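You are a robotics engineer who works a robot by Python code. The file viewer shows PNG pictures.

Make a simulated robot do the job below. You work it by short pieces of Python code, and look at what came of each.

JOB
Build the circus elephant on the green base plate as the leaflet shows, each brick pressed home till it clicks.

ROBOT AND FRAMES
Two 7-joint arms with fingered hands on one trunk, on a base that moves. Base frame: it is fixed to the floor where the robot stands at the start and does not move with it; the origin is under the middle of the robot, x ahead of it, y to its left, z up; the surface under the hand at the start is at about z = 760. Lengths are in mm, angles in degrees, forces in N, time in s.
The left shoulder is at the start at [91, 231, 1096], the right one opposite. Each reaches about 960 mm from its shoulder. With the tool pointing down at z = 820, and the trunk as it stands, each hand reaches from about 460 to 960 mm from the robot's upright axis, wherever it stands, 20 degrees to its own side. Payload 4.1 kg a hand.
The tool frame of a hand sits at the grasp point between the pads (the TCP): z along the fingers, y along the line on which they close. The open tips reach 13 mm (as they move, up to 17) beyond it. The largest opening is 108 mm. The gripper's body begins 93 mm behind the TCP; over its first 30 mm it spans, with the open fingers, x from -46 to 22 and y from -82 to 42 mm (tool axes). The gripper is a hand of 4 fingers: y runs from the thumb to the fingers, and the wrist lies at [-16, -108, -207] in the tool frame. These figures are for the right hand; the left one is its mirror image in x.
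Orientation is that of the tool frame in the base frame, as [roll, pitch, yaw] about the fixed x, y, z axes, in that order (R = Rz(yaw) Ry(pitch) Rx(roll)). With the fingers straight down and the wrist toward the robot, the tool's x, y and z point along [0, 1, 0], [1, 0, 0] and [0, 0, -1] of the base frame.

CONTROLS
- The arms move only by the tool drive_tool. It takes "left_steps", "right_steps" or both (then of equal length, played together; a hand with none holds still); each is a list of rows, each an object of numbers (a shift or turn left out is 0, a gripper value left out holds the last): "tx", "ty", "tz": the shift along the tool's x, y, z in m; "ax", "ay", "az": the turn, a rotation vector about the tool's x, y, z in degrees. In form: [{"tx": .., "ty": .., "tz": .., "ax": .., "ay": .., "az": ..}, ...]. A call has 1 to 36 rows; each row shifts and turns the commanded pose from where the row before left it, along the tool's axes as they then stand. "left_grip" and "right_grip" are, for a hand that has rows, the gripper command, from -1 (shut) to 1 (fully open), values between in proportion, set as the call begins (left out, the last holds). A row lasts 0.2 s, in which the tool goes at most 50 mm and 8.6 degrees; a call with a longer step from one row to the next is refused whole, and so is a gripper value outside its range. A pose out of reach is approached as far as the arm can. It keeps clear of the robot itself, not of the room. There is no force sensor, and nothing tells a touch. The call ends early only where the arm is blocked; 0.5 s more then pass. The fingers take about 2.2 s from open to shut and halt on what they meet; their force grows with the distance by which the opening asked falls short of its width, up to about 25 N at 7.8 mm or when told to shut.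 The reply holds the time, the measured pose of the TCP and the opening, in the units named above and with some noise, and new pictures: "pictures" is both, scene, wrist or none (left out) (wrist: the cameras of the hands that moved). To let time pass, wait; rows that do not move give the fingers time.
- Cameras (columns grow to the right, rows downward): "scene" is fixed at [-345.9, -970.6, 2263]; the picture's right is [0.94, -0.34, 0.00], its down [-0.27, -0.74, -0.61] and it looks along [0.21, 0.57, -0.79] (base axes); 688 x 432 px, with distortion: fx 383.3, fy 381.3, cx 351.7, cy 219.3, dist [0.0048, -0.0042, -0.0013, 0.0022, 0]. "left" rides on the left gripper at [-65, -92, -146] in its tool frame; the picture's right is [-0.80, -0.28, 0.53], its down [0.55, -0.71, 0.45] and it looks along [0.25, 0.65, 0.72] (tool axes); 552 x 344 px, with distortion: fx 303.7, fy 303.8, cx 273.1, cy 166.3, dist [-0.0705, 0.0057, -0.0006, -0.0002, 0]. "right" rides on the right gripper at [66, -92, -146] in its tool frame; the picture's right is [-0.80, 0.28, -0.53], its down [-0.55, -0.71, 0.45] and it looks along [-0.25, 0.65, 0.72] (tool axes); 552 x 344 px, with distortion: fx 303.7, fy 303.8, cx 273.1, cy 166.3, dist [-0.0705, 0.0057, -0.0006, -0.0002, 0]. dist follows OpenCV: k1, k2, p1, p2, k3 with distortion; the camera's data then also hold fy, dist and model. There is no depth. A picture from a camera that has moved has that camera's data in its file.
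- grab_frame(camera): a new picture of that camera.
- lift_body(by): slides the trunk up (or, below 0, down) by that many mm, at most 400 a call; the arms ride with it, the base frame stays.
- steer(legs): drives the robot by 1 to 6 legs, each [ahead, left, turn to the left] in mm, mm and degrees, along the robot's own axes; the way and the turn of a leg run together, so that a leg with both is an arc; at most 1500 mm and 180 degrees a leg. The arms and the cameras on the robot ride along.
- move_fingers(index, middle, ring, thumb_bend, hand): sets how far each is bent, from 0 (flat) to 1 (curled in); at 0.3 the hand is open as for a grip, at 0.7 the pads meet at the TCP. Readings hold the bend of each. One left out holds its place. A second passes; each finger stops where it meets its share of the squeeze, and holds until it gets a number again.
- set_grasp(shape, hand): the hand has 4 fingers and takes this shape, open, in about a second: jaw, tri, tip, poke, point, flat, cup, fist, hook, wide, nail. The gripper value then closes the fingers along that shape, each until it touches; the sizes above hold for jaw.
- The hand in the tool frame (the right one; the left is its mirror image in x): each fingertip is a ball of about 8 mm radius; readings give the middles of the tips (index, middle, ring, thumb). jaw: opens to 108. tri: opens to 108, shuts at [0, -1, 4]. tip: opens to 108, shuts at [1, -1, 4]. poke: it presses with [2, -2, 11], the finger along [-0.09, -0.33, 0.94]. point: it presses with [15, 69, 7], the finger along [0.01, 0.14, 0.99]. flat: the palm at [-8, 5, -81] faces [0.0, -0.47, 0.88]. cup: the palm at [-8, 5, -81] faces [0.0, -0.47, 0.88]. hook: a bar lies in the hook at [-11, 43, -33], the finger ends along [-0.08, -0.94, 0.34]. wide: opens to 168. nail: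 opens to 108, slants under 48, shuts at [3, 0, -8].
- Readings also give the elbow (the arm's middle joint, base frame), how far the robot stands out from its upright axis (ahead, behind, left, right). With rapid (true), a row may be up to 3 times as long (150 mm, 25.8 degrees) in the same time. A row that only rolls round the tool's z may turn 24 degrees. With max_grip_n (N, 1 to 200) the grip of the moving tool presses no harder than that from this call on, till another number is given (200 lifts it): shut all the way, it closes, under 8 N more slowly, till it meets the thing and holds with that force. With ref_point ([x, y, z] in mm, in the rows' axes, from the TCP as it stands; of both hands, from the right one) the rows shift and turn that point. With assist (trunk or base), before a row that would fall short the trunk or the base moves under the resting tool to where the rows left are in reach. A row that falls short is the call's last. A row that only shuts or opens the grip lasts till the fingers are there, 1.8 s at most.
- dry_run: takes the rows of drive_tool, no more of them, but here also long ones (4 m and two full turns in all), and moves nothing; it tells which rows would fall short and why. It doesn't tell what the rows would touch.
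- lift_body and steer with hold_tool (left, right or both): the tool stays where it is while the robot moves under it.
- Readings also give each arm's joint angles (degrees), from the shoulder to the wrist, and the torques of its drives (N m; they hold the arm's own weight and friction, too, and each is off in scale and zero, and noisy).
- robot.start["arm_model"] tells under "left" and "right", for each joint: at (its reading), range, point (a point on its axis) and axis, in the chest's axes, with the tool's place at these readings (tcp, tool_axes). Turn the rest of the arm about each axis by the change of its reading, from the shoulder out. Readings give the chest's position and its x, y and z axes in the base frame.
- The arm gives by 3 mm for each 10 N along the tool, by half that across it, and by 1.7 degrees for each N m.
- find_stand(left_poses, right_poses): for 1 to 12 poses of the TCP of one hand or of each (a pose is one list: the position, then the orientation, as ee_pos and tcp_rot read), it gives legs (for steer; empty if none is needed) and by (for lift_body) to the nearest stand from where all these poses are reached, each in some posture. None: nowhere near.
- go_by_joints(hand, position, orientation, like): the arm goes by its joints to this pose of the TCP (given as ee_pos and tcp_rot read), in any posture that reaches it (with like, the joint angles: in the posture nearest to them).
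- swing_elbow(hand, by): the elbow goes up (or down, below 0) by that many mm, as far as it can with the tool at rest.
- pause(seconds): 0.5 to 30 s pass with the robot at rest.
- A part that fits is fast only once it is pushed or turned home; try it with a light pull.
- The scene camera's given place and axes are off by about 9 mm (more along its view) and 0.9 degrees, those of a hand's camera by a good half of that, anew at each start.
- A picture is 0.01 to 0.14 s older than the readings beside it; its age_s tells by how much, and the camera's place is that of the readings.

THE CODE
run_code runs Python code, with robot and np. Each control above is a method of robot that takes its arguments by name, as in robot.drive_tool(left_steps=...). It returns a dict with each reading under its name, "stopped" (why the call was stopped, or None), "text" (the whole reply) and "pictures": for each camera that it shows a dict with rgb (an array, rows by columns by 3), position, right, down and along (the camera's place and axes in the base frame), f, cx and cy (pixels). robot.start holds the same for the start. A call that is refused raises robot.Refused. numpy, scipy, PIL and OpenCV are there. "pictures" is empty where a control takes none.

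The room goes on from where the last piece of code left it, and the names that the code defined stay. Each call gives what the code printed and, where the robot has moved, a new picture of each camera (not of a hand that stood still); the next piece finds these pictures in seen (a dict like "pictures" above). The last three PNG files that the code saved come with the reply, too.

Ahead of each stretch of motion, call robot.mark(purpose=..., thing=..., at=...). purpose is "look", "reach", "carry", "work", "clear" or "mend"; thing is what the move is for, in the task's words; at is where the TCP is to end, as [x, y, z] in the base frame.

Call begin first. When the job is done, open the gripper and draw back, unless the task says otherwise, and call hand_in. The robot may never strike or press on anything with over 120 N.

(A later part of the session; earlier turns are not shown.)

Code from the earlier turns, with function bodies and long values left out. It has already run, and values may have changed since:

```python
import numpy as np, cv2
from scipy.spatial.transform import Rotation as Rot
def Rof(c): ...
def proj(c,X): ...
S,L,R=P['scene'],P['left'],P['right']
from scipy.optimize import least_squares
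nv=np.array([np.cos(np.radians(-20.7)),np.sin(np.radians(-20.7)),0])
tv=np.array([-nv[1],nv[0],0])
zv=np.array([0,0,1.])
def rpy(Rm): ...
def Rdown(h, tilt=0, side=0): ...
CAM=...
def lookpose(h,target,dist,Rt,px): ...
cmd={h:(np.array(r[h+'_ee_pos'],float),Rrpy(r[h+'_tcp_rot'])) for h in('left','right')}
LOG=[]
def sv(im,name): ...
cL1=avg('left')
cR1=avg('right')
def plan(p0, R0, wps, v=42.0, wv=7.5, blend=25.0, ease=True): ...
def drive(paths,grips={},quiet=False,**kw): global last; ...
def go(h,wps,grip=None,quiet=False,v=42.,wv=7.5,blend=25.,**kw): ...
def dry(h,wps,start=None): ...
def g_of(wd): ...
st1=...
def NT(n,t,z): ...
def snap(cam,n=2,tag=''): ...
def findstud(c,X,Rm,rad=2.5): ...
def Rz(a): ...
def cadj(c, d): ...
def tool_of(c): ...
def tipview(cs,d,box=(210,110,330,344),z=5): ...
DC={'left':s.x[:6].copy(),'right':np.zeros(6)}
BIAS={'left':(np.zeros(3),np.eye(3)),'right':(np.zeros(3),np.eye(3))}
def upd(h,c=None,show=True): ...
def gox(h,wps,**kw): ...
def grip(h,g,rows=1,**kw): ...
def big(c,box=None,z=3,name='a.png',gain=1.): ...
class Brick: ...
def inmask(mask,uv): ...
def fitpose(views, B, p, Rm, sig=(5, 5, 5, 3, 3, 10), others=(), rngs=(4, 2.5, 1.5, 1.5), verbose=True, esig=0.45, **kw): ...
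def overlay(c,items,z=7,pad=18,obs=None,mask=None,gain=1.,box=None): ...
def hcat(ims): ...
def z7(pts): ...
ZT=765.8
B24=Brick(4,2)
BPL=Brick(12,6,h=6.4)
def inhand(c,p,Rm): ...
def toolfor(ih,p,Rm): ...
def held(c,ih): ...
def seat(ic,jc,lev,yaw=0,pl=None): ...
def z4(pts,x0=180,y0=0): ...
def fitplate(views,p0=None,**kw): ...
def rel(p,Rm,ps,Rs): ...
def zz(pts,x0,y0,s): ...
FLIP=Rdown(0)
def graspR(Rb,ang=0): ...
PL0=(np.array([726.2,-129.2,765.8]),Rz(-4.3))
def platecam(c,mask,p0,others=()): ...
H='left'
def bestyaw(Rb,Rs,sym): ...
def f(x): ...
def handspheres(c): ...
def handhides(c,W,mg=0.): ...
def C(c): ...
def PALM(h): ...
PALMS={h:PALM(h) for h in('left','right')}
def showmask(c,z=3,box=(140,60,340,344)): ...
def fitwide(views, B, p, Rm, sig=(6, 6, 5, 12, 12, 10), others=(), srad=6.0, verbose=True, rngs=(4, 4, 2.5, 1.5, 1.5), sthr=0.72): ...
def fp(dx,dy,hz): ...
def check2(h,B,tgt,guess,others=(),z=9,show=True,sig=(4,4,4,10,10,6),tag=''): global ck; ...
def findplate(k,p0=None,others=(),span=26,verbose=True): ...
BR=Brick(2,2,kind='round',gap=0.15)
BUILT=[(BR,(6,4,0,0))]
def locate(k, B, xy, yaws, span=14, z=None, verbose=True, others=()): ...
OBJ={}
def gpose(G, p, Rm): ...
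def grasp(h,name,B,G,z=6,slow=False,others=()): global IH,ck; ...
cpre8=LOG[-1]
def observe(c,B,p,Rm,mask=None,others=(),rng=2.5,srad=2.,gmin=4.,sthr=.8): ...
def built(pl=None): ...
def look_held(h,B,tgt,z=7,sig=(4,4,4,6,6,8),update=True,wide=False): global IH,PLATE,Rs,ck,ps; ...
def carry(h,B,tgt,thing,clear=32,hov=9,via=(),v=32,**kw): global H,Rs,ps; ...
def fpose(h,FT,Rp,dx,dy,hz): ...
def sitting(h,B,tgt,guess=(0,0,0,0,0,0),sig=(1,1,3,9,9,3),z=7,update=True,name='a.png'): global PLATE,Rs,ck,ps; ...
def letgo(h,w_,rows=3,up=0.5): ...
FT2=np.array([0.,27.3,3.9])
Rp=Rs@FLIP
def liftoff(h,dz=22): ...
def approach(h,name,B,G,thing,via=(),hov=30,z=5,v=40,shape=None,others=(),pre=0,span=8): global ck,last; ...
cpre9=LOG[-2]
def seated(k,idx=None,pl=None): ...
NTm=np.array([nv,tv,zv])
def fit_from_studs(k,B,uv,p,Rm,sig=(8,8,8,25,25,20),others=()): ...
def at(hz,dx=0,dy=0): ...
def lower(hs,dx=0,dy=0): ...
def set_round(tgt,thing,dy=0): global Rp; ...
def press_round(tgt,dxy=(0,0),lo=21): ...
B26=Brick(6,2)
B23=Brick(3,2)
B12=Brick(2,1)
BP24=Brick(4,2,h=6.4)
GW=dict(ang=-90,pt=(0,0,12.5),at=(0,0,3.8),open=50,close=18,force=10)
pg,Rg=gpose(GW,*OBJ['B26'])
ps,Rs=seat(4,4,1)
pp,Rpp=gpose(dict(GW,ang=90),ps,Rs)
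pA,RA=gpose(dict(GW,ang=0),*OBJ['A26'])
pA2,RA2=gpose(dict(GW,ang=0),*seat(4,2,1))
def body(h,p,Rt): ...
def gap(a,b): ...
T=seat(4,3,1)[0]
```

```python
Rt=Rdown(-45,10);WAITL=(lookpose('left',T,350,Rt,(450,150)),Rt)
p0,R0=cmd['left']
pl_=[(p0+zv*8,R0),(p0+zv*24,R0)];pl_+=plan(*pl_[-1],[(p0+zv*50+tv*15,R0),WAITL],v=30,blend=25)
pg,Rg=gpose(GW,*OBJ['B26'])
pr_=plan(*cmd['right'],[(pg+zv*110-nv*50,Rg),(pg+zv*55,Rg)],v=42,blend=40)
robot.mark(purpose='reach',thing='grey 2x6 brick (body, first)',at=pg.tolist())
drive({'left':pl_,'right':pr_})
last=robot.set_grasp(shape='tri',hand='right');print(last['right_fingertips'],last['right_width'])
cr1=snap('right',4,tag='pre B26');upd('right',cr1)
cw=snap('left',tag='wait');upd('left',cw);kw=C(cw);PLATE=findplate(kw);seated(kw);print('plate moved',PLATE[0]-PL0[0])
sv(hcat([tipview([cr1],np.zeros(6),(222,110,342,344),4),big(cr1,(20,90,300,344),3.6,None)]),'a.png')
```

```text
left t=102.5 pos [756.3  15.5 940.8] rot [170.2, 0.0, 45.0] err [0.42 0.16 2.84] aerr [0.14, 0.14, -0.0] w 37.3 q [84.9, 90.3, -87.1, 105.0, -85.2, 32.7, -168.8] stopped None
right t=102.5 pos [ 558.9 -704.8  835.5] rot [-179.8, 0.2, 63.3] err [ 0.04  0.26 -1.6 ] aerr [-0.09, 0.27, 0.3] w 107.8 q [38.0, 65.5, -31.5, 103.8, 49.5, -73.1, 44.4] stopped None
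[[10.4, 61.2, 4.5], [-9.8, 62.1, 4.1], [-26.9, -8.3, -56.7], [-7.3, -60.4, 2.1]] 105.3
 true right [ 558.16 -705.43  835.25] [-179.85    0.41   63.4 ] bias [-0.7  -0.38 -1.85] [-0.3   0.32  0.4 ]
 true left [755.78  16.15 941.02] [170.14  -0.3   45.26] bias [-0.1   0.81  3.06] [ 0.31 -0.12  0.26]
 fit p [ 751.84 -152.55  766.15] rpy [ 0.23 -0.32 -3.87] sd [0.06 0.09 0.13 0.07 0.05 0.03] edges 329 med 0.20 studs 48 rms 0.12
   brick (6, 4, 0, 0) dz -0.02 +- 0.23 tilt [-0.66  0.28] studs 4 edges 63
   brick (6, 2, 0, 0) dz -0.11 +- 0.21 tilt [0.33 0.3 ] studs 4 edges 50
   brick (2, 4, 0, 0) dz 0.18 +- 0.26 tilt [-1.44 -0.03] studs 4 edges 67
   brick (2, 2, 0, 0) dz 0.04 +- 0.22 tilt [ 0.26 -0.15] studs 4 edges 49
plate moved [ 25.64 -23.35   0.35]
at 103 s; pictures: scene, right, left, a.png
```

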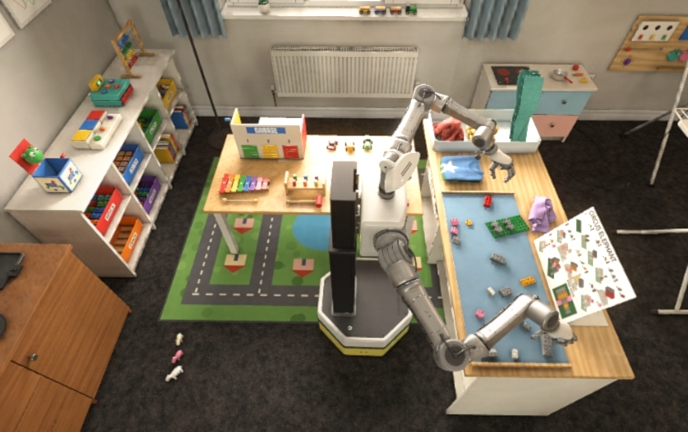

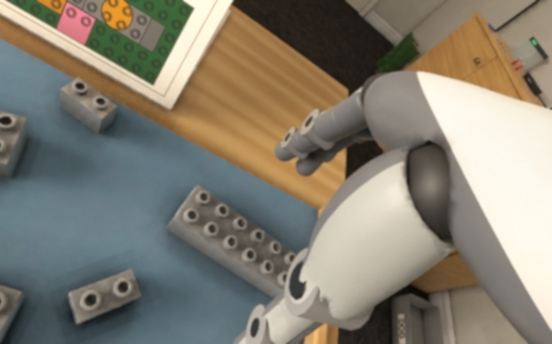

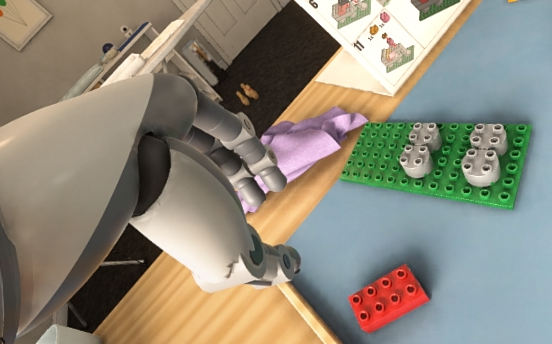

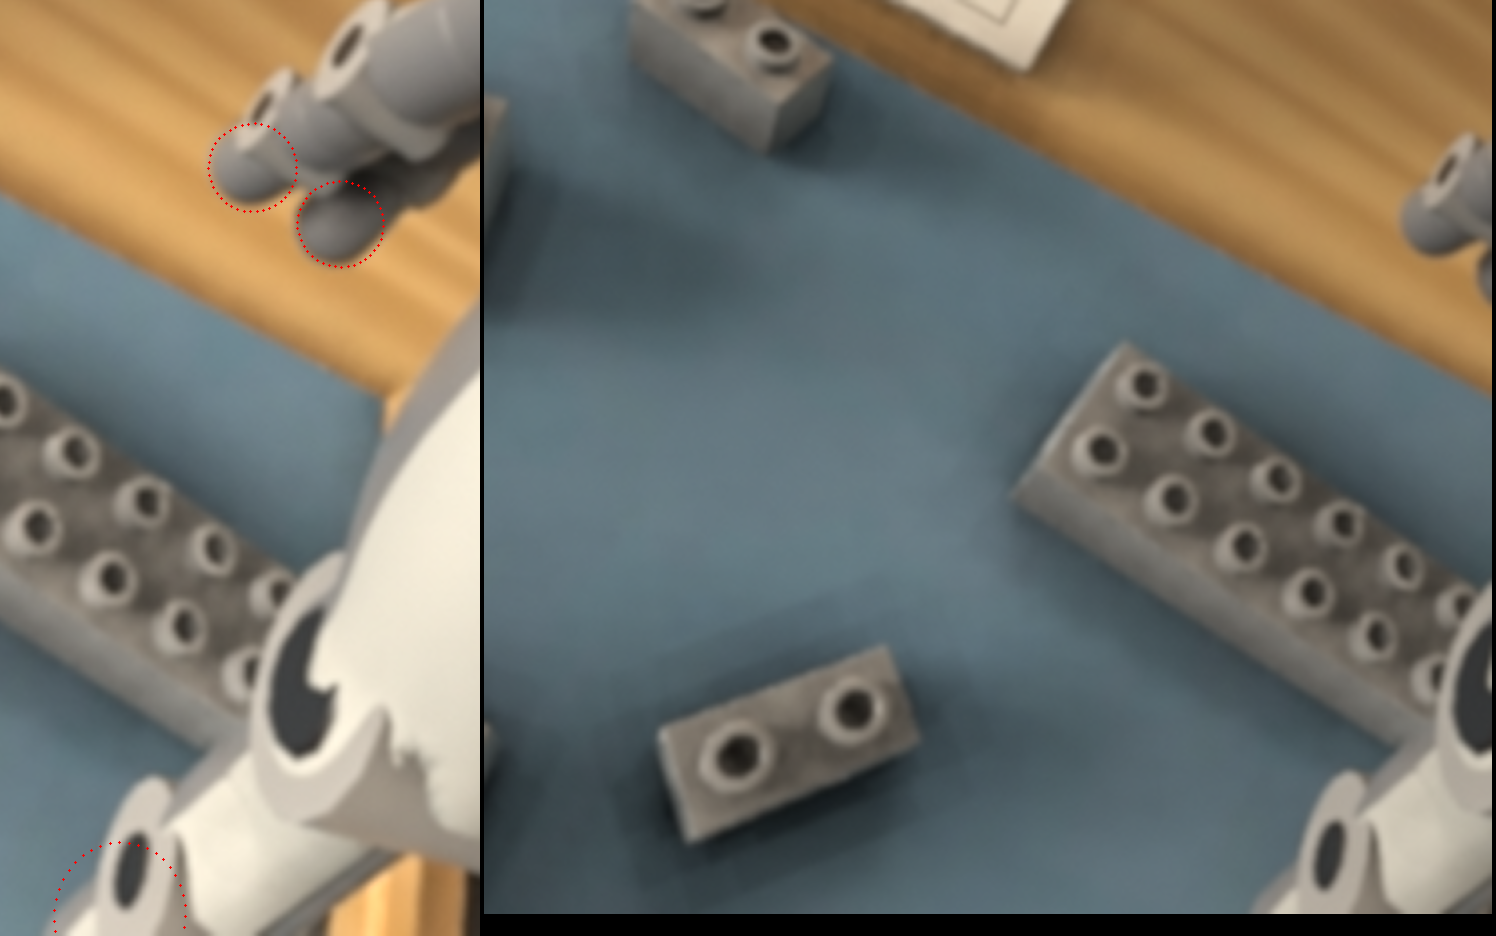

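```python
cand={'B26':(B26,772,-462,63),'A26':(B26,655,-348,-19),'g24a':(B24,668,-75,-52),'g24b':(B24,762,-288,-98),'g23':(B23,662,-240,5),'yp':(BP24,775,-186,-3),'g12a':(B12,714,-396,-70),'g12b':(B12,820,-333,70),'w1':(B12,602,-243,-80),'w2':(B12,640,-510,63),'pr':(BR,535,-345,0)}
leg8p=np.array([615.94,-235.87,ZT]);leg9p=np.array([705,-318.6,ZT])
cand['l8']=(BR,*(leg8p@NTm.T)[:2],-28);cand['l9']=(BR,*(leg9p@NTm.T)[:2],12.5)
OBS=[]
def collect(c,names,span=20,dy=24):
    k=C(c)
    for n in names:
        B,a,b,y=cand[n];u=proj(k,NT(a,b,785))[0]
        if not(0<u[0]<552 and 0<u[1]<344): continue
        if handhides(k,NT(a,b,785)[None])[0] or PALMS[c['name']][int(u[1]),int(u[0])]: continue
        ys=y+np.arange(-dy,dy+1,2) if B.kind!='round' or n!='pr' else np.arange(-45,45,3)
        p,Rm=locate(k,B,NT(a,b,0),ys,span=span,verbose=False)
        o=[];uv=[]
        for st in B.studs:
            u,q=findstud(k,p+Rm@st,Rm,2.5)
            if q>.8 and not handhides(k,(p+Rm@st)[None],2)[0]: o.append(st);uv.append(u)
        print(c.get('tag',''),c['name'],n,(p@NTm.T).round(1),round(rpy(Rm)[2],1),len(o),'/',len(B.studs))
        if len(o)>=min(3,len(B.studs)): OBS.append((c,n,np.array(o),np.array(uv),p,Rm))
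R['tag']='R0';cR1['tag']='R1';cL1['tag']='L1'
collect(R,list(cand));collect(cR1,list(cand));collect(cr1,list(cand))
collect(cL1,['yp','l9'],10,10);collect(cpre8,['g24a','yp','l9'],10,10)
```

```text
R0 right B26 [ 776.6 -458.3  765.7] 57.9 0 / 12
R0 right A26 [ 652.6 -344.   766.7] -15.5 4 / 12
R0 right g24a [664.4 -62.9 766.1] -48.5 0 / 8
R0 right g24b [ 760.5 -278.3  766.2] -92.8 0 / 8
R0 right g23 [ 662.1 -232.4  766.1] 9.3 1 / 6
R0 right yp [ 772.9 -173.7  766.4] 1.4 0 / 8
R0 right g12a [ 714.2 -393.1  765.8] -65.0 1 / 2
R0 right w1 [ 598.8 -234.9  765.9] -74.8 2 / 2
R0 right pr [ 532.2 -343.6  766.2] -38.8 3 / 4
R0 right l8 [652.    9.3 765.7] -26.0 0 / 4
R0 right l9 [767.6 -44.5 766. ] 14.5 0 / 4
R1 right B26 [ 780.9 -456.7  766. ] 59.1 0 / 12
R1 right A26 [ 655.8 -339.   766.6] -16.1 2 / 12
R1 right g24b [ 765.1 -273.7  766.6] -94.2 0 / 8
R1 right g23 [ 662.5 -230.7  765.7] 5.5 4 / 6
R1 right yp [ 772.4 -169.2  765.7] 2.4 2 / 8
R1 right g12a [ 718.4 -388.3  765.8] -68.8 0 / 2
R1 right g12b [ 825.8 -319.3  766. ] 59.0 0 / 2
R1 right w1 [ 602.4 -228.7  766.1] -75.9 2 / 2
R1 right w2 [ 644.  -501.4  766. ] 60.2 0 / 2
R1 right pr [ 535.4 -337.8  766.2] -37.5 3 / 4
pre B26 right B26 [ 776.2 -462.3  770.6] 59.4 10 / 12
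pre B26 right g12a [ 714.5 -396.1  766.7] -66.8 2 / 2
pre B26 right g12b [ 823.8 -324.4  767. ] 61.5 2 / 2
Traceback (most recent call last):
  File "code76", line 22, in <module>
    collect(cL1,['yp','l9'],10,10);collect(cpre8,['g24a','yp','l9'],10,10)
    ~~~~~~~^^^^^^^^^^^^^^^^^^^^^^^
  File "code76", line 11, in collect
    if handhides(k,NT(a,b,785)[None])[0] or PALMS[c['name']][int(u[1]),int(u[0])]: continue
       ~~~~~~~~~^^^^^^^^^^^^^^^^^^^^^
  File "code50", line 16, in handhides
    Cs,rs=handspheres(c);e=c['position'];d=W-e;Ln=np.linalg.norm(d,axis=1);d=d/Ln[:,None];v=Cs-e
          ~~~~~~~~~~~^^^
  File "code50", line 3, in handspheres
    h=c['name'];ft=np.array(c['rd'][h+'_fingertips'],float);sx=1 if h=='left' else -1;S_=[]
                            ~~~~~~~^^^^^^^^^^^^^^^^^
KeyError: 'left_fingertips'
at 103 s; pictures: none, as the robot has not moved
```

```python
cL1['rd']=dict(st1,left_fingertips=robot.start['left_fingertips'])
def collect(c,names,span=20,dy=24,show=False):
    k=C(c)
    for n in names:
        B,a,b,y=cand[n];u=proj(k,NT(a,b,785))[0]
        if not(8<u[0]<544 and 4<u[1]<336): continue
        if handhides(k,NT(a,b,785)[None])[0] or PALMS[c['name']][int(u[1]),int(u[0])]: continue
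        ys=y+np.arange(-dy,dy+1,2) if n!='pr' else np.arange(-50,-25,3)
        p,Rm=locate(k,B,NT(a,b,0),ys,span=span,verbose=False)
        p,Rm=fitpose([(k,None)],B,p,Rm,sig=(3,3,5,.5,.5,3),rngs=(2,1.5),verbose=False)
        W=B.studs@Rm.T+p;uv=proj(k,W);ok=inmask(None,uv)&~handhides(k,W)
        if show: print(c.get('tag',''),n,(p@NTm.T).round(1),round(rpy(Rm)[2],1),len(fitpose.obs[0][1][0]))
        if ok.sum()>=2: OBS.append((c,n,B.studs[ok],uv[ok],p,Rm))
OBS=[]
for c_ in(R,cR1,cr1): collect(c_,list(cand))
collect(cL1,['yp','l9'],10,10,True);collect(cpre8,['g24a','l9','l8'],10,10,True);collect(cpre9,['yp','l9'],10,10,True)
TIPR=[(cr1,0,np.array([222+(250+.5)/4-.5,110+(166+.5)/4-.5]),1.),(cr1,1,np.array([222+(338+.5)/4-.5,110+(224+.5)/4-.5]),1.)]
names=sorted({o[1] for o in OBS});x0=[]
for n in names:
    o=[o for o in OBS if o[1]==n][-1];x0+=[*o[4][:2],rpy(o[5])[2]]
cams=[R,cR1,cr1,cL1,cpre8,cpre9]
def res(x,parts=False):
    o=[];N=len(names);E=x[6+3*N:].reshape(-1,6)
    for c,n,ob,uv,_,_ in OBS:
        i=names.index(n);q=x[6+3*i:9+3*i];e=E[[id(z) for z in cams].index(id(c))]
        k=cadj(c,(x[:6] if c['name']=='right' else DC['left'])+e)
        o.append((proj(k,ob@Rz(q[2]).T+[q[0],q[1],ZT])-uv).ravel()/(.5 if c is R or c is cR1 else .25))
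    for c,j,uv,sg in TIPR:
        pt,Rt=tool_of(c);o.append((proj(cadj(c,x[:6]),pt+Rt@np.array(c['rd']['right_fingertips'][j]))[0]-uv)/sg)
    if parts: return o
    return np.r_[np.concatenate(o),x[:3]/4,x[3:6]/.5,(E/[.8,.8,.8,.1,.1,.1]).ravel()]
s=least_squares(res,np.r_[np.zeros(6),x0,np.zeros(36)],loss='soft_l1')
print(s.x[:6],np.sqrt(np.diag(np.linalg.inv(s.jac.T@s.jac)))[:6])
print([(o[0].get('tag'),o[1],round(float(np.sqrt(np.mean(r_**2))),1)) for o,r_ in zip(OBS,res(s.x,True))],res(s.x,True)[-2:])
DC['right']=s.x[:6].copy()
for i,n in enumerate(names):
    q=s.x[6+3*i:9+3*i];OBJ[n]=(np.array([q[0],q[1],ZT]),Rz(q[2]));print(n,q,(OBJ[n][0]@NTm.T)[:2])
```

```text
L1 yp [ 779.3 -181.8  765.8] 0.7 8
L1 l9 [771.9 -51.  766.2] 12.0 4
pre leg8 g24a [671.5 -73.5 766.1] -50.2 8
pre leg8 l9 [773.4 -51.5 765.1] 12.8 4
pre leg8 l8 [659.6  -2.9 766. ] -28.1 4
pre leg9 l9 [772.1 -48.8 766.6] 12.6 4
[-1.32  6.93  7.47  0.18 -0.51 -0.07] [1.   0.92 0.85 0.16 0.2  0.16]
[('R0', 'B26', 0.8), ('R0', 'A26', 0.5), ('R0', 'g24a', 0.5), ('R0', 'g24b', 0.3), ('R0', 'g23', 1.5), ('R0', 'yp', 0.4), ('R0', 'g12a', 0.8), ('R0', 'w1', 0.6), ('R0', 'pr', 0.6), ('R0', 'l8', 0.8), ('R0', 'l9', 3.3), ('R1', 'B26', 0.5), ('R1', 'A26', 0.4), ('R1', 'g24b', 0.3), ('R1', 'g23', 2.2), ('R1', 'yp', 2.5), ('R1', 'g12a', 0.8), ('R1', 'g12b', 0.2), ('R1', 'w1', 0.6), ('R1', 'w2', 0.0), ('R1', 'pr', 0.7), ('pre B26', 'B26', 0.1), ('pre B26', 'g12a', 0.5), ('pre B26', 'g12b', 0.1), ('L1', 'yp', 0.1), ('L1', 'l9', 0.3), ('pre leg8', 'g24a', 0.2), ('pre leg8', 'l9', 0.3), ('pre leg8', 'l8', 0.2), ('pre leg9', 'l9', 0.1)] [array([-0.23, -0.13]), array([0.72, 0.08])]
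A26 [ 494.79 -558.92  -16.63] [ 660.42 -347.94]
B26 [ 568.07 -709.94   59.42] [ 782.34 -463.31]
g12a [ 534.15 -626.08  -67.19] [ 720.97 -396.85]
g12b [ 657.76 -599.8    59.82] [ 827.31 -328.57]
g23 [ 540.1  -460.42    6.61] [ 667.98 -239.78]
g24a [ 602.37 -305.12  -50.06] [671.34 -72.5 ]
g24b [ 617.09 -537.02  -93.61] [ 767.08 -284.23]
l8 [ 615.94 -234.97  -27.96] [659.24  -2.08]
l9 [ 704.16 -320.23   12.56] [771.9  -50.65]
pr [ 382.87 -514.94  -38.62] [ 540.17 -346.36]
w1 [ 482.42 -438.73  -75.39] [ 606.36 -239.88]
w2 [ 425.64 -702.85   59.76] [ 646.61 -507.03]
yp [ 664.67 -444.77    0.53] [ 778.98 -181.11]
at 103 s; pictures: none, as the robot has not moved
```

```python
OBJ['B26']=locate(C(cr1),B26,OBJ['B26'][0],59.4+np.arange(-4,5,2),span=6)
H='right';GW=dict(ang=-90,pt=(0,0,12.5),at=(0,0,3.8),open=50,close=16,force=10)
pg,Rg=gpose(GW,*OBJ['B26'])
gox(H,[(pg+zv*25,Rg),(pg,Rg)],grip=g_of(50),v=10,blend=4)
cr2=snap(H,4,tag='around B26');upd(H,cr2);k=C(cr2)
p,Rm=fitpose([(k,None)],B26,*OBJ['B26'],sig=(4,4,4,.5,.5,3));ih=inhand(cr2,p,Rm);print(ih[0],rpy(ih[1]),last['right_fingertips'])
sv(hcat([overlay(k,[(B26,p,Rm)],z=4,obs=fitpose.obs[0],box=(170,140,350,320)),tipview([cr2],DC['right'],(222,140,342,320),4)]),'a.png')
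```

```text
coarse 0.52 567.0661936768512 -711.438990669662 59.4
 fit p [ 566.89 -711.36  766.35] rpy [ 0.   -0.22 59.5 ] sd [0.09 0.13 0.24 0.15 0.16 0.11] edges 164 med 0.17 studs 10 rms 0.06
right t=105.3 pos [ 567.2 -711.2  782. ] rot [179.8, -0.7, 59.3] err [-0.35 -0.17 -2.51] aerr [0.01, -0.1, 0.19] w 49.1 q [35.2, 61.3, -33.1, 99.7, 42.9, -69.5, 47.8] stopped None
 true right [ 567.33 -711.03  782.67] [179.69  -0.56  59.46] bias [-0.22  0.   -1.84] [-0.17 -0.12  0.35]
 fit p [ 567.67 -710.97  766.15] rpy [-0.01 -0.35 59.36] sd [0.11 0.13 0.2  0.19 0.23 0.13] edges 112 med 0.12 studs 8 rms 0.06
[ 0.06  0.17 16.52] [-179.7    -0.21    0.1 ] [[9.5, 31.6, 3.9], [-10.0, 33.3, 4.3], [-27.5, -7.3, -59.5], [-3.5, -32.5, 2.3]]
at 105 s; pictures: scene, right, a.png
```

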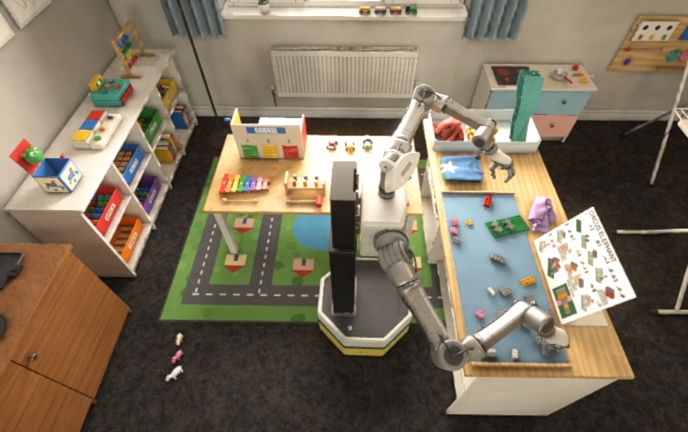

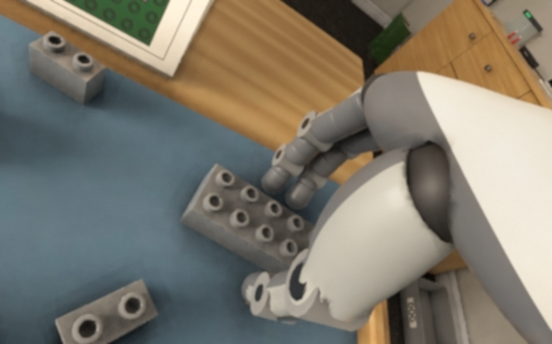

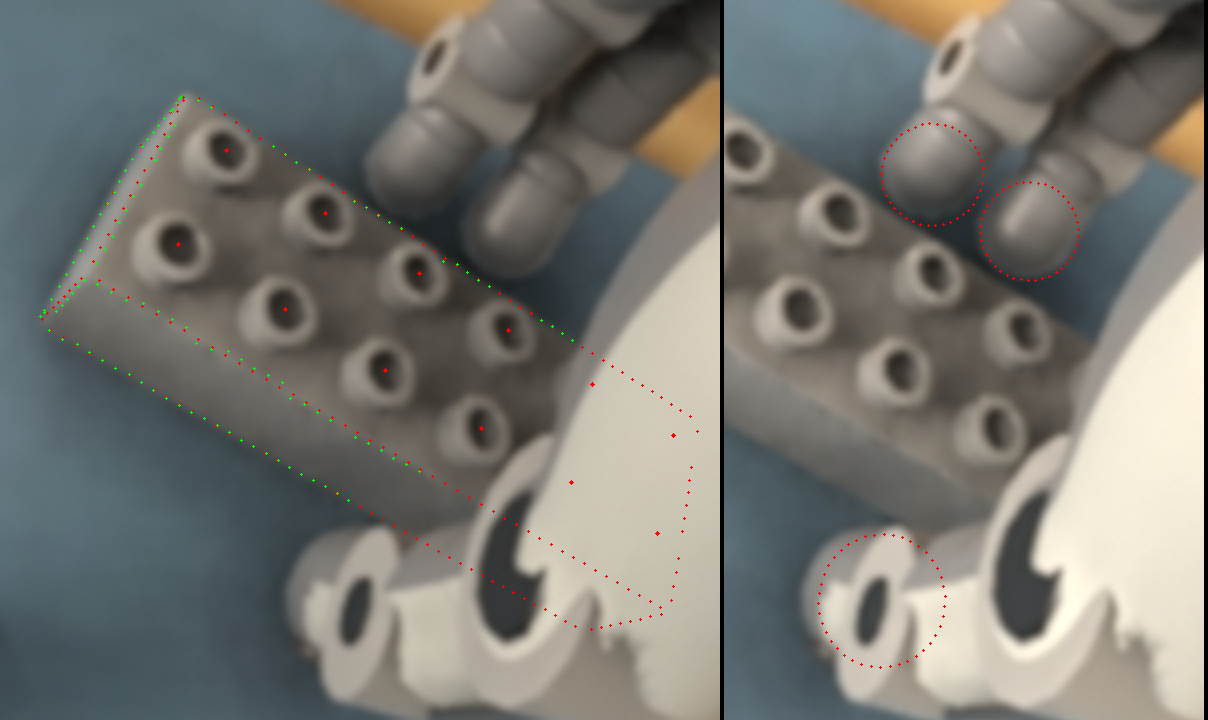

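```python
OBJ['B26']=(p,Rm)
grip(H,g_of(16),max_grip_n=10)
c=snap(H,4,tag='held B26');upd(H,c);k=C(c)
p,Rm=fitwide([(k,None)],B26,*OBJ['B26'],sig=(4,4,2,4,4,5),srad=4);IH=inhand(c,p,Rm);print(IH[0],rpy(IH[1]))
print((np.array(last['right_fingertips'])-IH[0])@IH[1])
sv(overlay(k,[(B26,p,Rm)],z=4,obs=fitpose.obs[0],box=(170,140,350,320)),'a.png')
```

```text
grip right 106.6 w 24.1 [[8.1, 18.7, 4.3], [-9.9, 19.7, 4.1], [-26.4, -8.9, -64.5], [-1.1, -19.2, 3.3]] None
 true right [ 566.89 -710.96  785.61] [179.32  -0.54  59.22] bias [-0.66  0.07  1.1 ] [-0.38 -0.44  0.11]
 fit p [ 568.42 -711.89  766.55] rpy [ 0.04 -0.21 60.45] sd [0.13 0.14 0.24 0.22 0.3  0.15] edges 96 med 0.15 studs 7 rms 0.09
[-0.19  1.56 19.07] [-179.26   -0.31   -1.23]
[[  7.84 -17.12  15.04]
 [-10.18 -17.73  15.15]
 [-26.43  12.1   83.27]
 [ -0.55  20.98  15.5 ]]
at 107 s; pictures: scene, right, a.png
```

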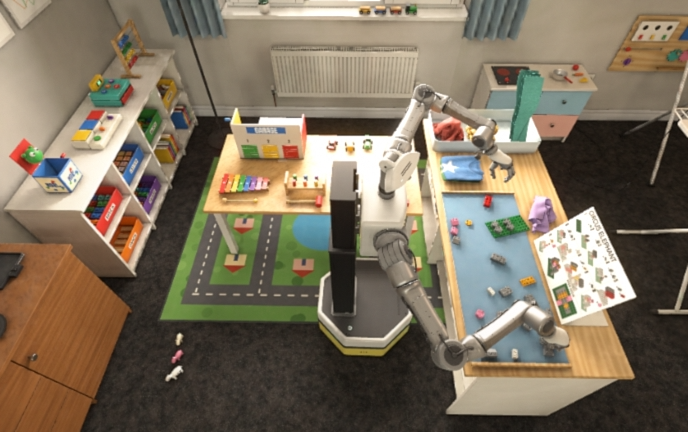

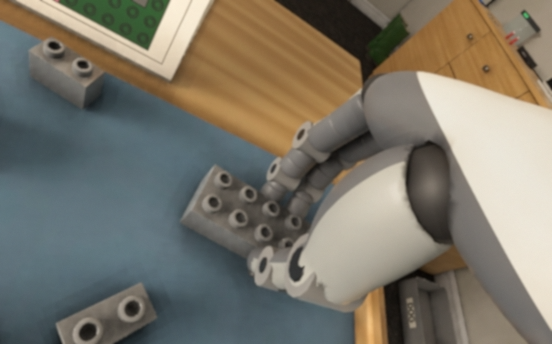

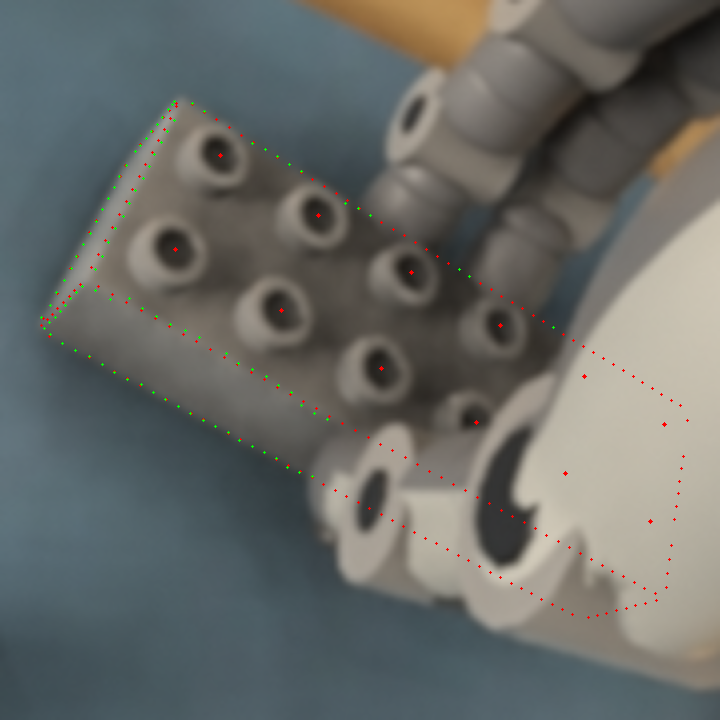

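```python
for x in (cr1,cr2,LOG[-1]): print(x['rd']['t'],x['rd']['right_ee_pos'],x['cmd']['right'][0],x['rd']['right_joint torques'],x['rd']['right_joint angles'],x['rd']['chest position'],x['rd']['left_ee_pos'])
print()
for x in LOG:
    if x['name']=='left' and x['tag'].split(' ')[0] in('held','cradled','around','pinched'): print(x['tag'],np.array(x['rd']['left_ee_pos'])-x['cmd']['left'][0],x['rd']['left_joint torques'])
```

```text
103.4 [558.7, -705.0, 835.5] [ 558.86 -705.06  837.1 ] [19.73, 15.81, 10.25, 2.4, -1.36, 0.6, 0.0] [38.0, 65.5, -31.5, 103.7, 49.5, -73.1, 44.4] [68.2, -58.8, 1072.2] [756.3, 15.3, 940.8]
105.3 [567.2, -711.2, 782.0] [ 567.55 -711.03  784.51] [19.44, 15.46, 10.05, 3.37, -1.39, 0.55, 0.05] [35.2, 61.3, -33.1, 99.7, 42.9, -69.5, 47.8] [68.2, -58.8, 1072.2] [756.3, 15.4, 940.7]
106.6 [567.5, -711.2, 784.9] [ 567.55 -711.03  784.51] [15.79, 15.33, 7.66, 1.99, -0.75, -0.19, -0.18] [35.3, 61.3, -33.0, 99.7, 42.9, -69.6, 47.9] [67.3, -58.5, 1072.0] [756.3, 15.8, 940.6]

around leg1 [-1.32  0.99  1.25] [11.53, 2.54, 7.89, -0.4, 0.0, 0.24, -0.14]
held leg1 [-0.82  1.29  0.95] [10.8, 2.44, 7.53, -0.27, 0.19, -0.72, -0.27]
around [ 0.7   2.23 -0.84] [15.56, 2.4, 10.11, -0.97, 0.89, -1.09, -0.16]
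pinched [-0.3   0.93 -1.14] [16.64, 3.84, 10.66, -1.86, 0.36, -0.79, -0.2]
around [-0.21  2.3  -0.1 ] [17.03, 3.97, 9.66, -1.63, 0.15, 0.01, -0.25]
cradled [-0.42  1.54  1.24] [16.11, 4.07, 9.66, -0.99, 0.22, 0.12, -0.3]
cradled [ 0.28  2.84 -0.06] [18.04, 3.35, 9.46, -1.76, 0.17, -0.12, -0.37]
around [-0.13 -0.13  0.16] [15.93, 3.42, 9.93, -1.22, -0.04, -0.35, -0.08]
cradled [ 0.44  1.48 -0.23] [14.9, 2.28, 9.2, -1.55, -0.07, -0.47, -0.31]
held leg8 [-0.1   1.33  0.37] [13.17, 1.29, 9.22, 0.02, 0.56, -1.01, -0.15]
held leg9 [-0.81  1.27 -0.97] [16.91, 3.42, 8.81, -1.69, 0.42, -0.07, -0.32]
held leg1 [-1.13  1.41  1.28] [6.86, 2.08, 6.85, 0.21, 0.09, -0.39, -0.3]
at 107 s; pictures: none, as the robot has not moved
```

```python
ID=(np.zeros(3),np.eye(3))
def fitbuild(k,p0=None,extra=(),verbose=True,skip=()):
    # plate and everything built on it, as one rigid body
    p,Rm=p0 or PLATE;items=[(BPL,*ID)]+[(B,*seat(*t,pl=ID)) for B,t in BUILT if t not in skip];x=np.zeros(6);kk=1 if k['name']=='left' else 1.5
    sig=np.array([3,3,3,.25,.25,2])
    def pose(x): return p+x[:3],Rot.from_rotvec(np.radians(x[3:])).as_matrix()@Rm
    for it,rng in enumerate((2.5,1.5)):
        pn,Rn=pose(x);W=[(B,pn+Rn@a,Rn@b) for B,a,b in items];EP=[];SP=[]
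        for i,(B,a,b) in enumerate(items):
            eo,so=observe(k,B,W[i][1],W[i][2],None,W[1:i]+W[i+1:]+list(extra),rng,srad=3.5 if it==0 else 1.5)
            if eo is not None and len(eo[0]) and i==0: EP.append((eo[0]@b.T+a,*eo[1:]))
            if len(so[0]): SP.append((so[0]@b.T+a,so[1]))
        E=[np.concatenate(z) for z in zip(*EP)] if EP else None;S_=[np.concatenate(z) for z in zip(*SP)] if SP else None
        def f(x,parts=False):
            pn,Rn=pose(x);sc_=kk*(1 if it else 3)
            e=((proj(k,E[0]@Rn.T+pn)-E[1])*E[2]).sum(1)*E[3]/2/sc_ if E else np.zeros(0)
            s_=(proj(k,S_[0]@Rn.T+pn)-S_[1]).ravel()/.14/sc_ if S_ else np.zeros(0)
            if parts: return e,s_
            rb=lambda r,k:np.sign(r)*k*np.sqrt(np.log1p((r/k)**2))
            return np.r_[rb(e,.3),rb(s_,2.),x/sig]
        s=least_squares(f,x);x=s.x
    pn,Rn=pose(x);e,s_=f(x,True);fitbuild.n=len(s_)//2;fitbuild.S=S_
    if verbose: print(f" plate[{k['name']}] {pn} {rpy(Rn)} studs {len(s_)//2} rms {np.sqrt(np.mean(s_**2))*.14*kk if len(s_) else 0:.2f}")
    return pn,Rn
def getplate(k,extra=(),skip=()):
    pl=fitbuild(k,extra=extra,skip=skip)
    if fitbuild.n<8: pl=fitbuild(k,findplate(k,others=extra,verbose=False),extra=extra,skip=skip)
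    return pl
def recam(k,src,dst):
    Rr=dst[1]@src[1].T;k2=dict(k);k2['position']=dst[0]+Rr@(k['position']-src[0]);k2['right'],k2['down'],k2['along']=Rof(k)@Rr.T
    k2['tool']=(dst[0]+Rr@(k['tool'][0]-src[0]),Rr@k['tool'][1]);return k2
OTHER={'left':'right','right':'left'};NS={'left':2,'right':4}
def views_of(h,B,guess,two,skip=()):
    c=snap(h,NS[h],tag='v');k=C(c);pl=getplate(k,extra=[(B,*guess(c))],skip=skip);vs=[(k,None)]
    if two:
        o=OTHER[h];c2=snap(o,NS[o],tag='side');k2=C(c2);k2['also']=[k];pl2=getplate(k2,extra=[(B,*guess(c))],skip=skip)
        if fitbuild.n>=6:
            k2=recam(k2,pl2,pl);k2['also']=[k];vs.append((k2,None))
    return c,vs,pl
def look_held(h,B,tgt,z=5,sig=(4,4,4,6,6,6),update=True,two=False,srad=4.5):
    global IH,ck,PLATE,ps,Rs,VS
    c,vs,pl=views_of(h,B,lambda c:held(c,IH),two);VS=vs;ck=vs[0][0];b=BIAS[h];upd(h,c,False);give=BIAS[h][0]-b[0]
    if not update: BIAS[h]=b
    ph,Rh=fitwide(vs,B,*held(c,IH),sig=sig,others=built(pl),srad=srad);ob=fitpose.obs
    IH=inhand(c,ph,Rh);print('  in hand',IH[0],rpy(IH[1]),'w',last[h+'_width'],'give',give);d=rel(ph,Rh,*seat(*tgt,pl=pl))
    if update: PLATE=pl;ps,Rs=seat(*tgt)
    sv(hcat([overlay(k,[(B,ph,Rh),(B,*seat(*tgt,pl=pl))],z=z,obs=o,gain=1.2,pad=12) for (k,_),o in zip(vs,ob)]),'a.png');return d
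def carry(h,B,tgt,thing,clear=32,hov=9,via=(),v=34,off=(0,0),top=None,**kw):
    global H,ps,Rs
    H=h;ps,Rs=seat(*tgt);Rpl=PLATE[1];pt,Rt=toolfor(IH,ps+zv*hov+Rpl@np.array([*off,0.]),Rs);p0,R0=cmd[h];p0=p0+BIAS[h][0];R0=BIAS[h][1]@R0
    robot.mark(purpose='carry',thing=thing,at=toolfor(IH,ps,Rs)[0].tolist())
    zt=max(pt[2]+12,p0[2]+clear) if top is None else pt[2]+top
    wps=[(np.r_[p0[:2],max(p0[2]+clear,zt-25)],R0)]+list(via)+[(np.r_[pt[:2],zt],Rt)]
    b,Bb=BIAS[h];pa=plan(*cmd[h],[(p-b,Bb.T@Rm) for p,Rm in wps+[(pt+zv*min(8,zt-pt[2]),Rt)]],v=v,blend=12)
    drive({h:pa+[(pt+zv*3-b,Bb.T@Rt),(pt-b,Bb.T@Rt)]})
    return look_held(h,B,tgt,**kw)
BIAS['right']=(np.array([-.3,0,-.5]),BIAS['right'][1])
d=carry('right',B26,(4,4,1,180),'grey 2x6 brick (body, first)',clear=60,hov=14,two=True,z=4)
```

```text
right t=111.6 pos [ 719.6 -134.4  823.1] rot [178.8, -0.8, 175.1] err [-1.19  1.98 -2.08] aerr [-0.08, 0.32, 0.31] w 22.7 q [73.4, 11.4, -49.8, 69.3, 90.1, -76.9, -42.1] stopped None
 plate[right] [ 751.34 -151.32  766.24] [-0.21  0.1  -3.4 ] studs 24 rms 0.21
 plate[left] [ 751.98 -153.15  766.77] [ 0.02 -0.43 -3.97] studs 32 rms 0.14
 fit p [ 720.76 -131.53  803.15] rpy [  0.17  -0.8  177.01] sd [0.04 0.07 0.08 0.23 0.14 0.09] edges 198 med 0.17 studs 12 rms 0.18
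  in hand [-0.07  1.03 19.25] [-178.38    0.16   -1.97] w 22.7 give [ 0.31  3.33 -2.31]
  off seat [-0.24 -1.8  11.32] turn [-0.04 -0.7   0.42]
at 112 s; pictures: scene, right, a.png
```

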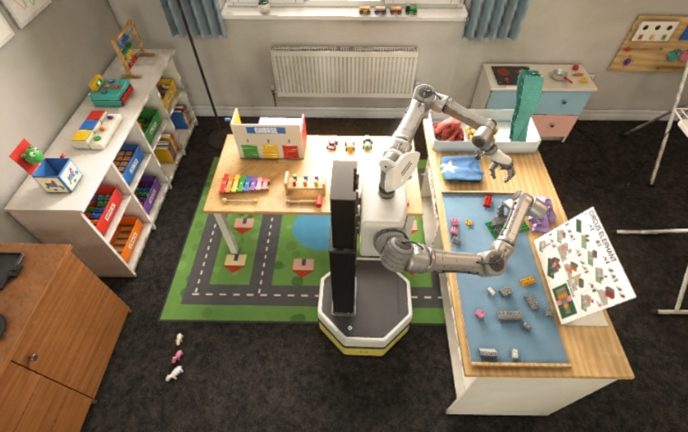

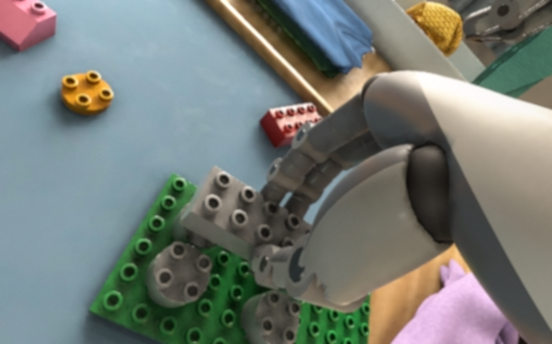

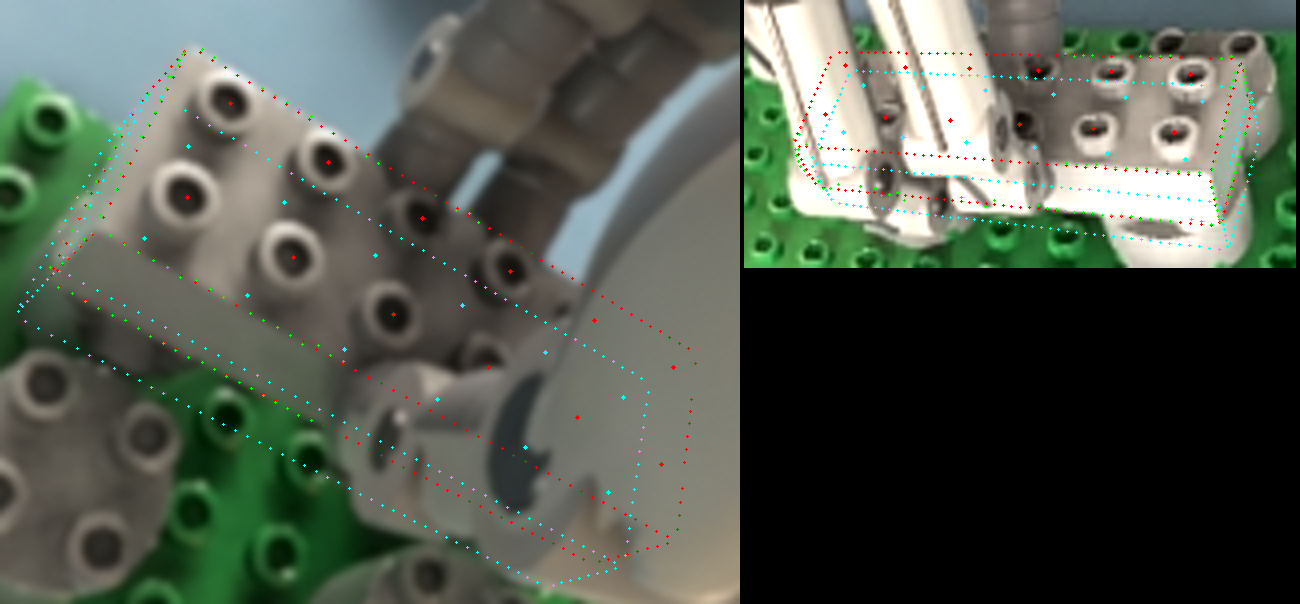

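```python
sv(big(VS[1][0],(380,60,552,220),6,None,0.9),'b.png')
lower([9,7,5.5,4.2,3.0,2.3])
d=look_held(H,B26,(4,4,1,180),two=True,update=False,z=4);print(last['right_joint torques'])
```

```text
right t=113.0 pos [ 718.5 -137.7  816.2] rot [178.8, 0.3, 174.4] err [-1.68  0.47  0.04] aerr [-0.09, -0.07, 0.02] w 23.5 q [72.2, 12.1, -50.3, 71.3, 88.7, -75.8, -41.4] stopped None
 plate[right] [ 751.43 -151.16  765.77] [-0.29  0.15 -3.28] studs 16 rms 0.16
 plate[left] [ 751.95 -153.15  766.84] [-0.08 -0.37 -3.99] studs 33 rms 0.13
 fit p [ 719.23 -134.09  795.71] rpy [  0.41  -0.67 176.65] sd [0.04 0.06 0.08 0.22 0.15 0.09] edges 197 med 0.18 studs 12 rms 0.13
  in hand [ 0.24  1.13 19.01] [-178.39    0.97   -2.07] w 23.5 give [-0.95 -0.79  1.34]
  off seat [1.21 0.96 4.33] turn [ 0.11 -0.52 -0.06]
[24.59, 4.84, 7.09, 3.66, -0.25, 0.46, 0.05]
at 113 s; pictures: scene, right, b.png, a.png
```

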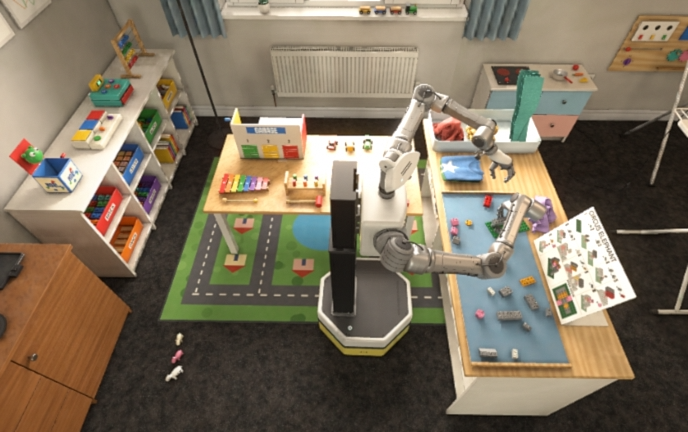

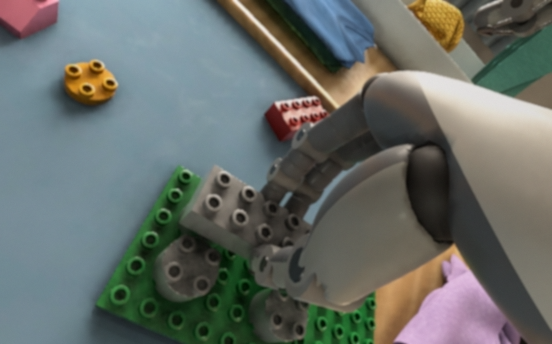

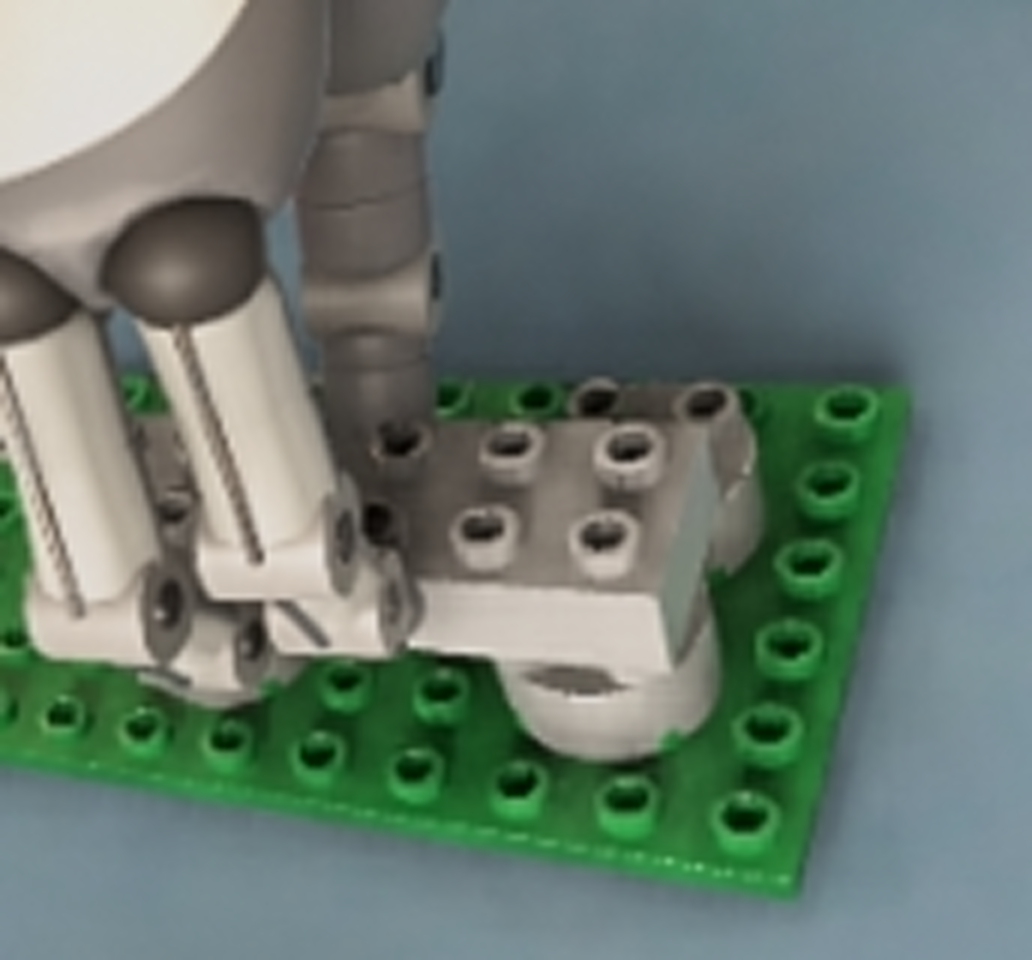

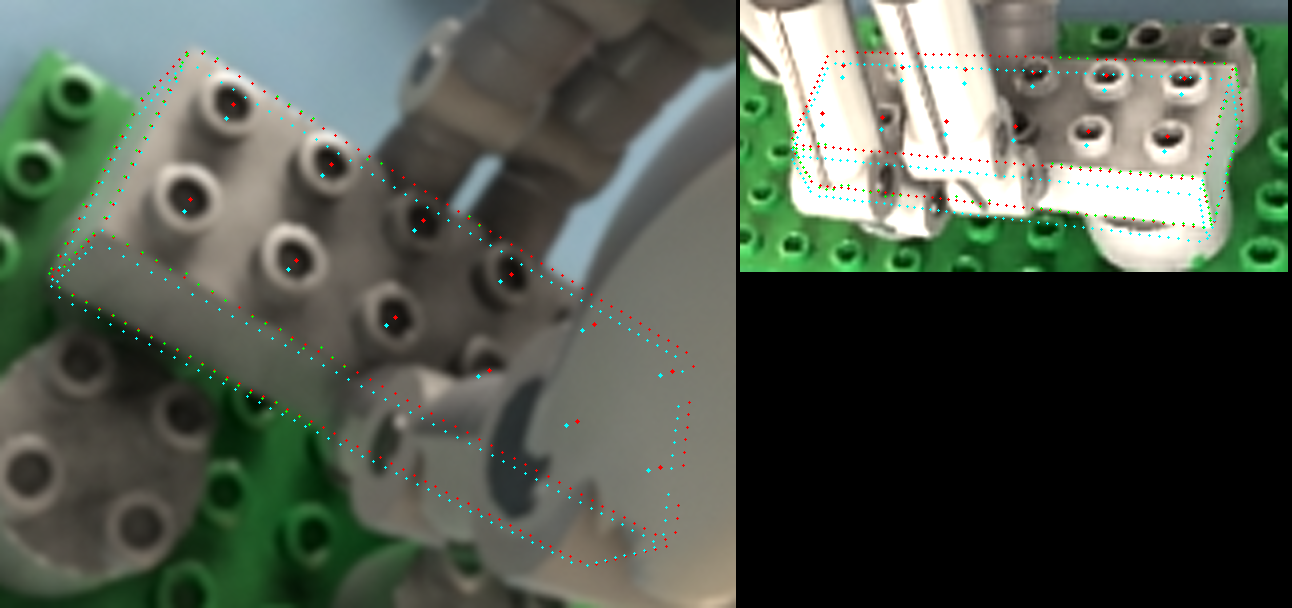

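```python
def nudge(d,dzs,rot=None):
    # d: offset from the seat (seat axes) to take out; dzs: heights of the rows against the present command
    p0,R0=cmd[H];sh=-Rs@np.array([d[0],d[1],0.]);Rn=R0
    if rot is not None:
        Rr=Rs@Rot.from_rotvec(-np.radians(rot)).as_matrix()@Rs.T;Rn=Rr@R0;q=R0@IH[0];sh=sh+q-Rr@q
    return drive({H:[(p0+sh+zv*z,Rn) for z in dzs]})
nudge(d[0],[0.8,0.5,-0.7,-1.8])
d=look_held(H,B26,(4,4,1,180),two=True,update=False,z=4);print(last['right_joint torques'])
```

```text
right t=114.0 pos [ 719.7 -135.7  813.7] rot [178.9, 0.3, 174.4] err [-1.75  1.58 -0.66] aerr [-0.19, -0.06, 0.01] w 23.4 q [72.3, 11.9, -50.3, 70.9, 88.6, -75.8, -41.5] stopped None
 plate[right] [ 750.45 -151.08  765.92] [-0.28  0.2  -3.16] studs 17 rms 0.21
 plate[left] [ 751.83 -153.43  766.71] [-0.01 -0.41 -3.9 ] studs 32 rms 0.14
 fit p [ 719.5  -133.26  795.44] rpy [  0.77  -0.35 176.71] sd [0.04 0.06 0.08 0.23 0.14 0.09] edges 202 med 0.18 studs 12 rms 0.13
  in hand [ 0.03  0.89 18.72] [-177.97    0.69   -2.11] w 23.4 give [-2.14 -0.6   2.6 ]
  off seat [-0.01  0.06  3.88] turn [ 0.49 -0.15 -0.12]
[24.63, 4.36, 7.26, 3.76, -0.32, 0.5, 0.02]
at 114 s; pictures: scene, a.png
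```

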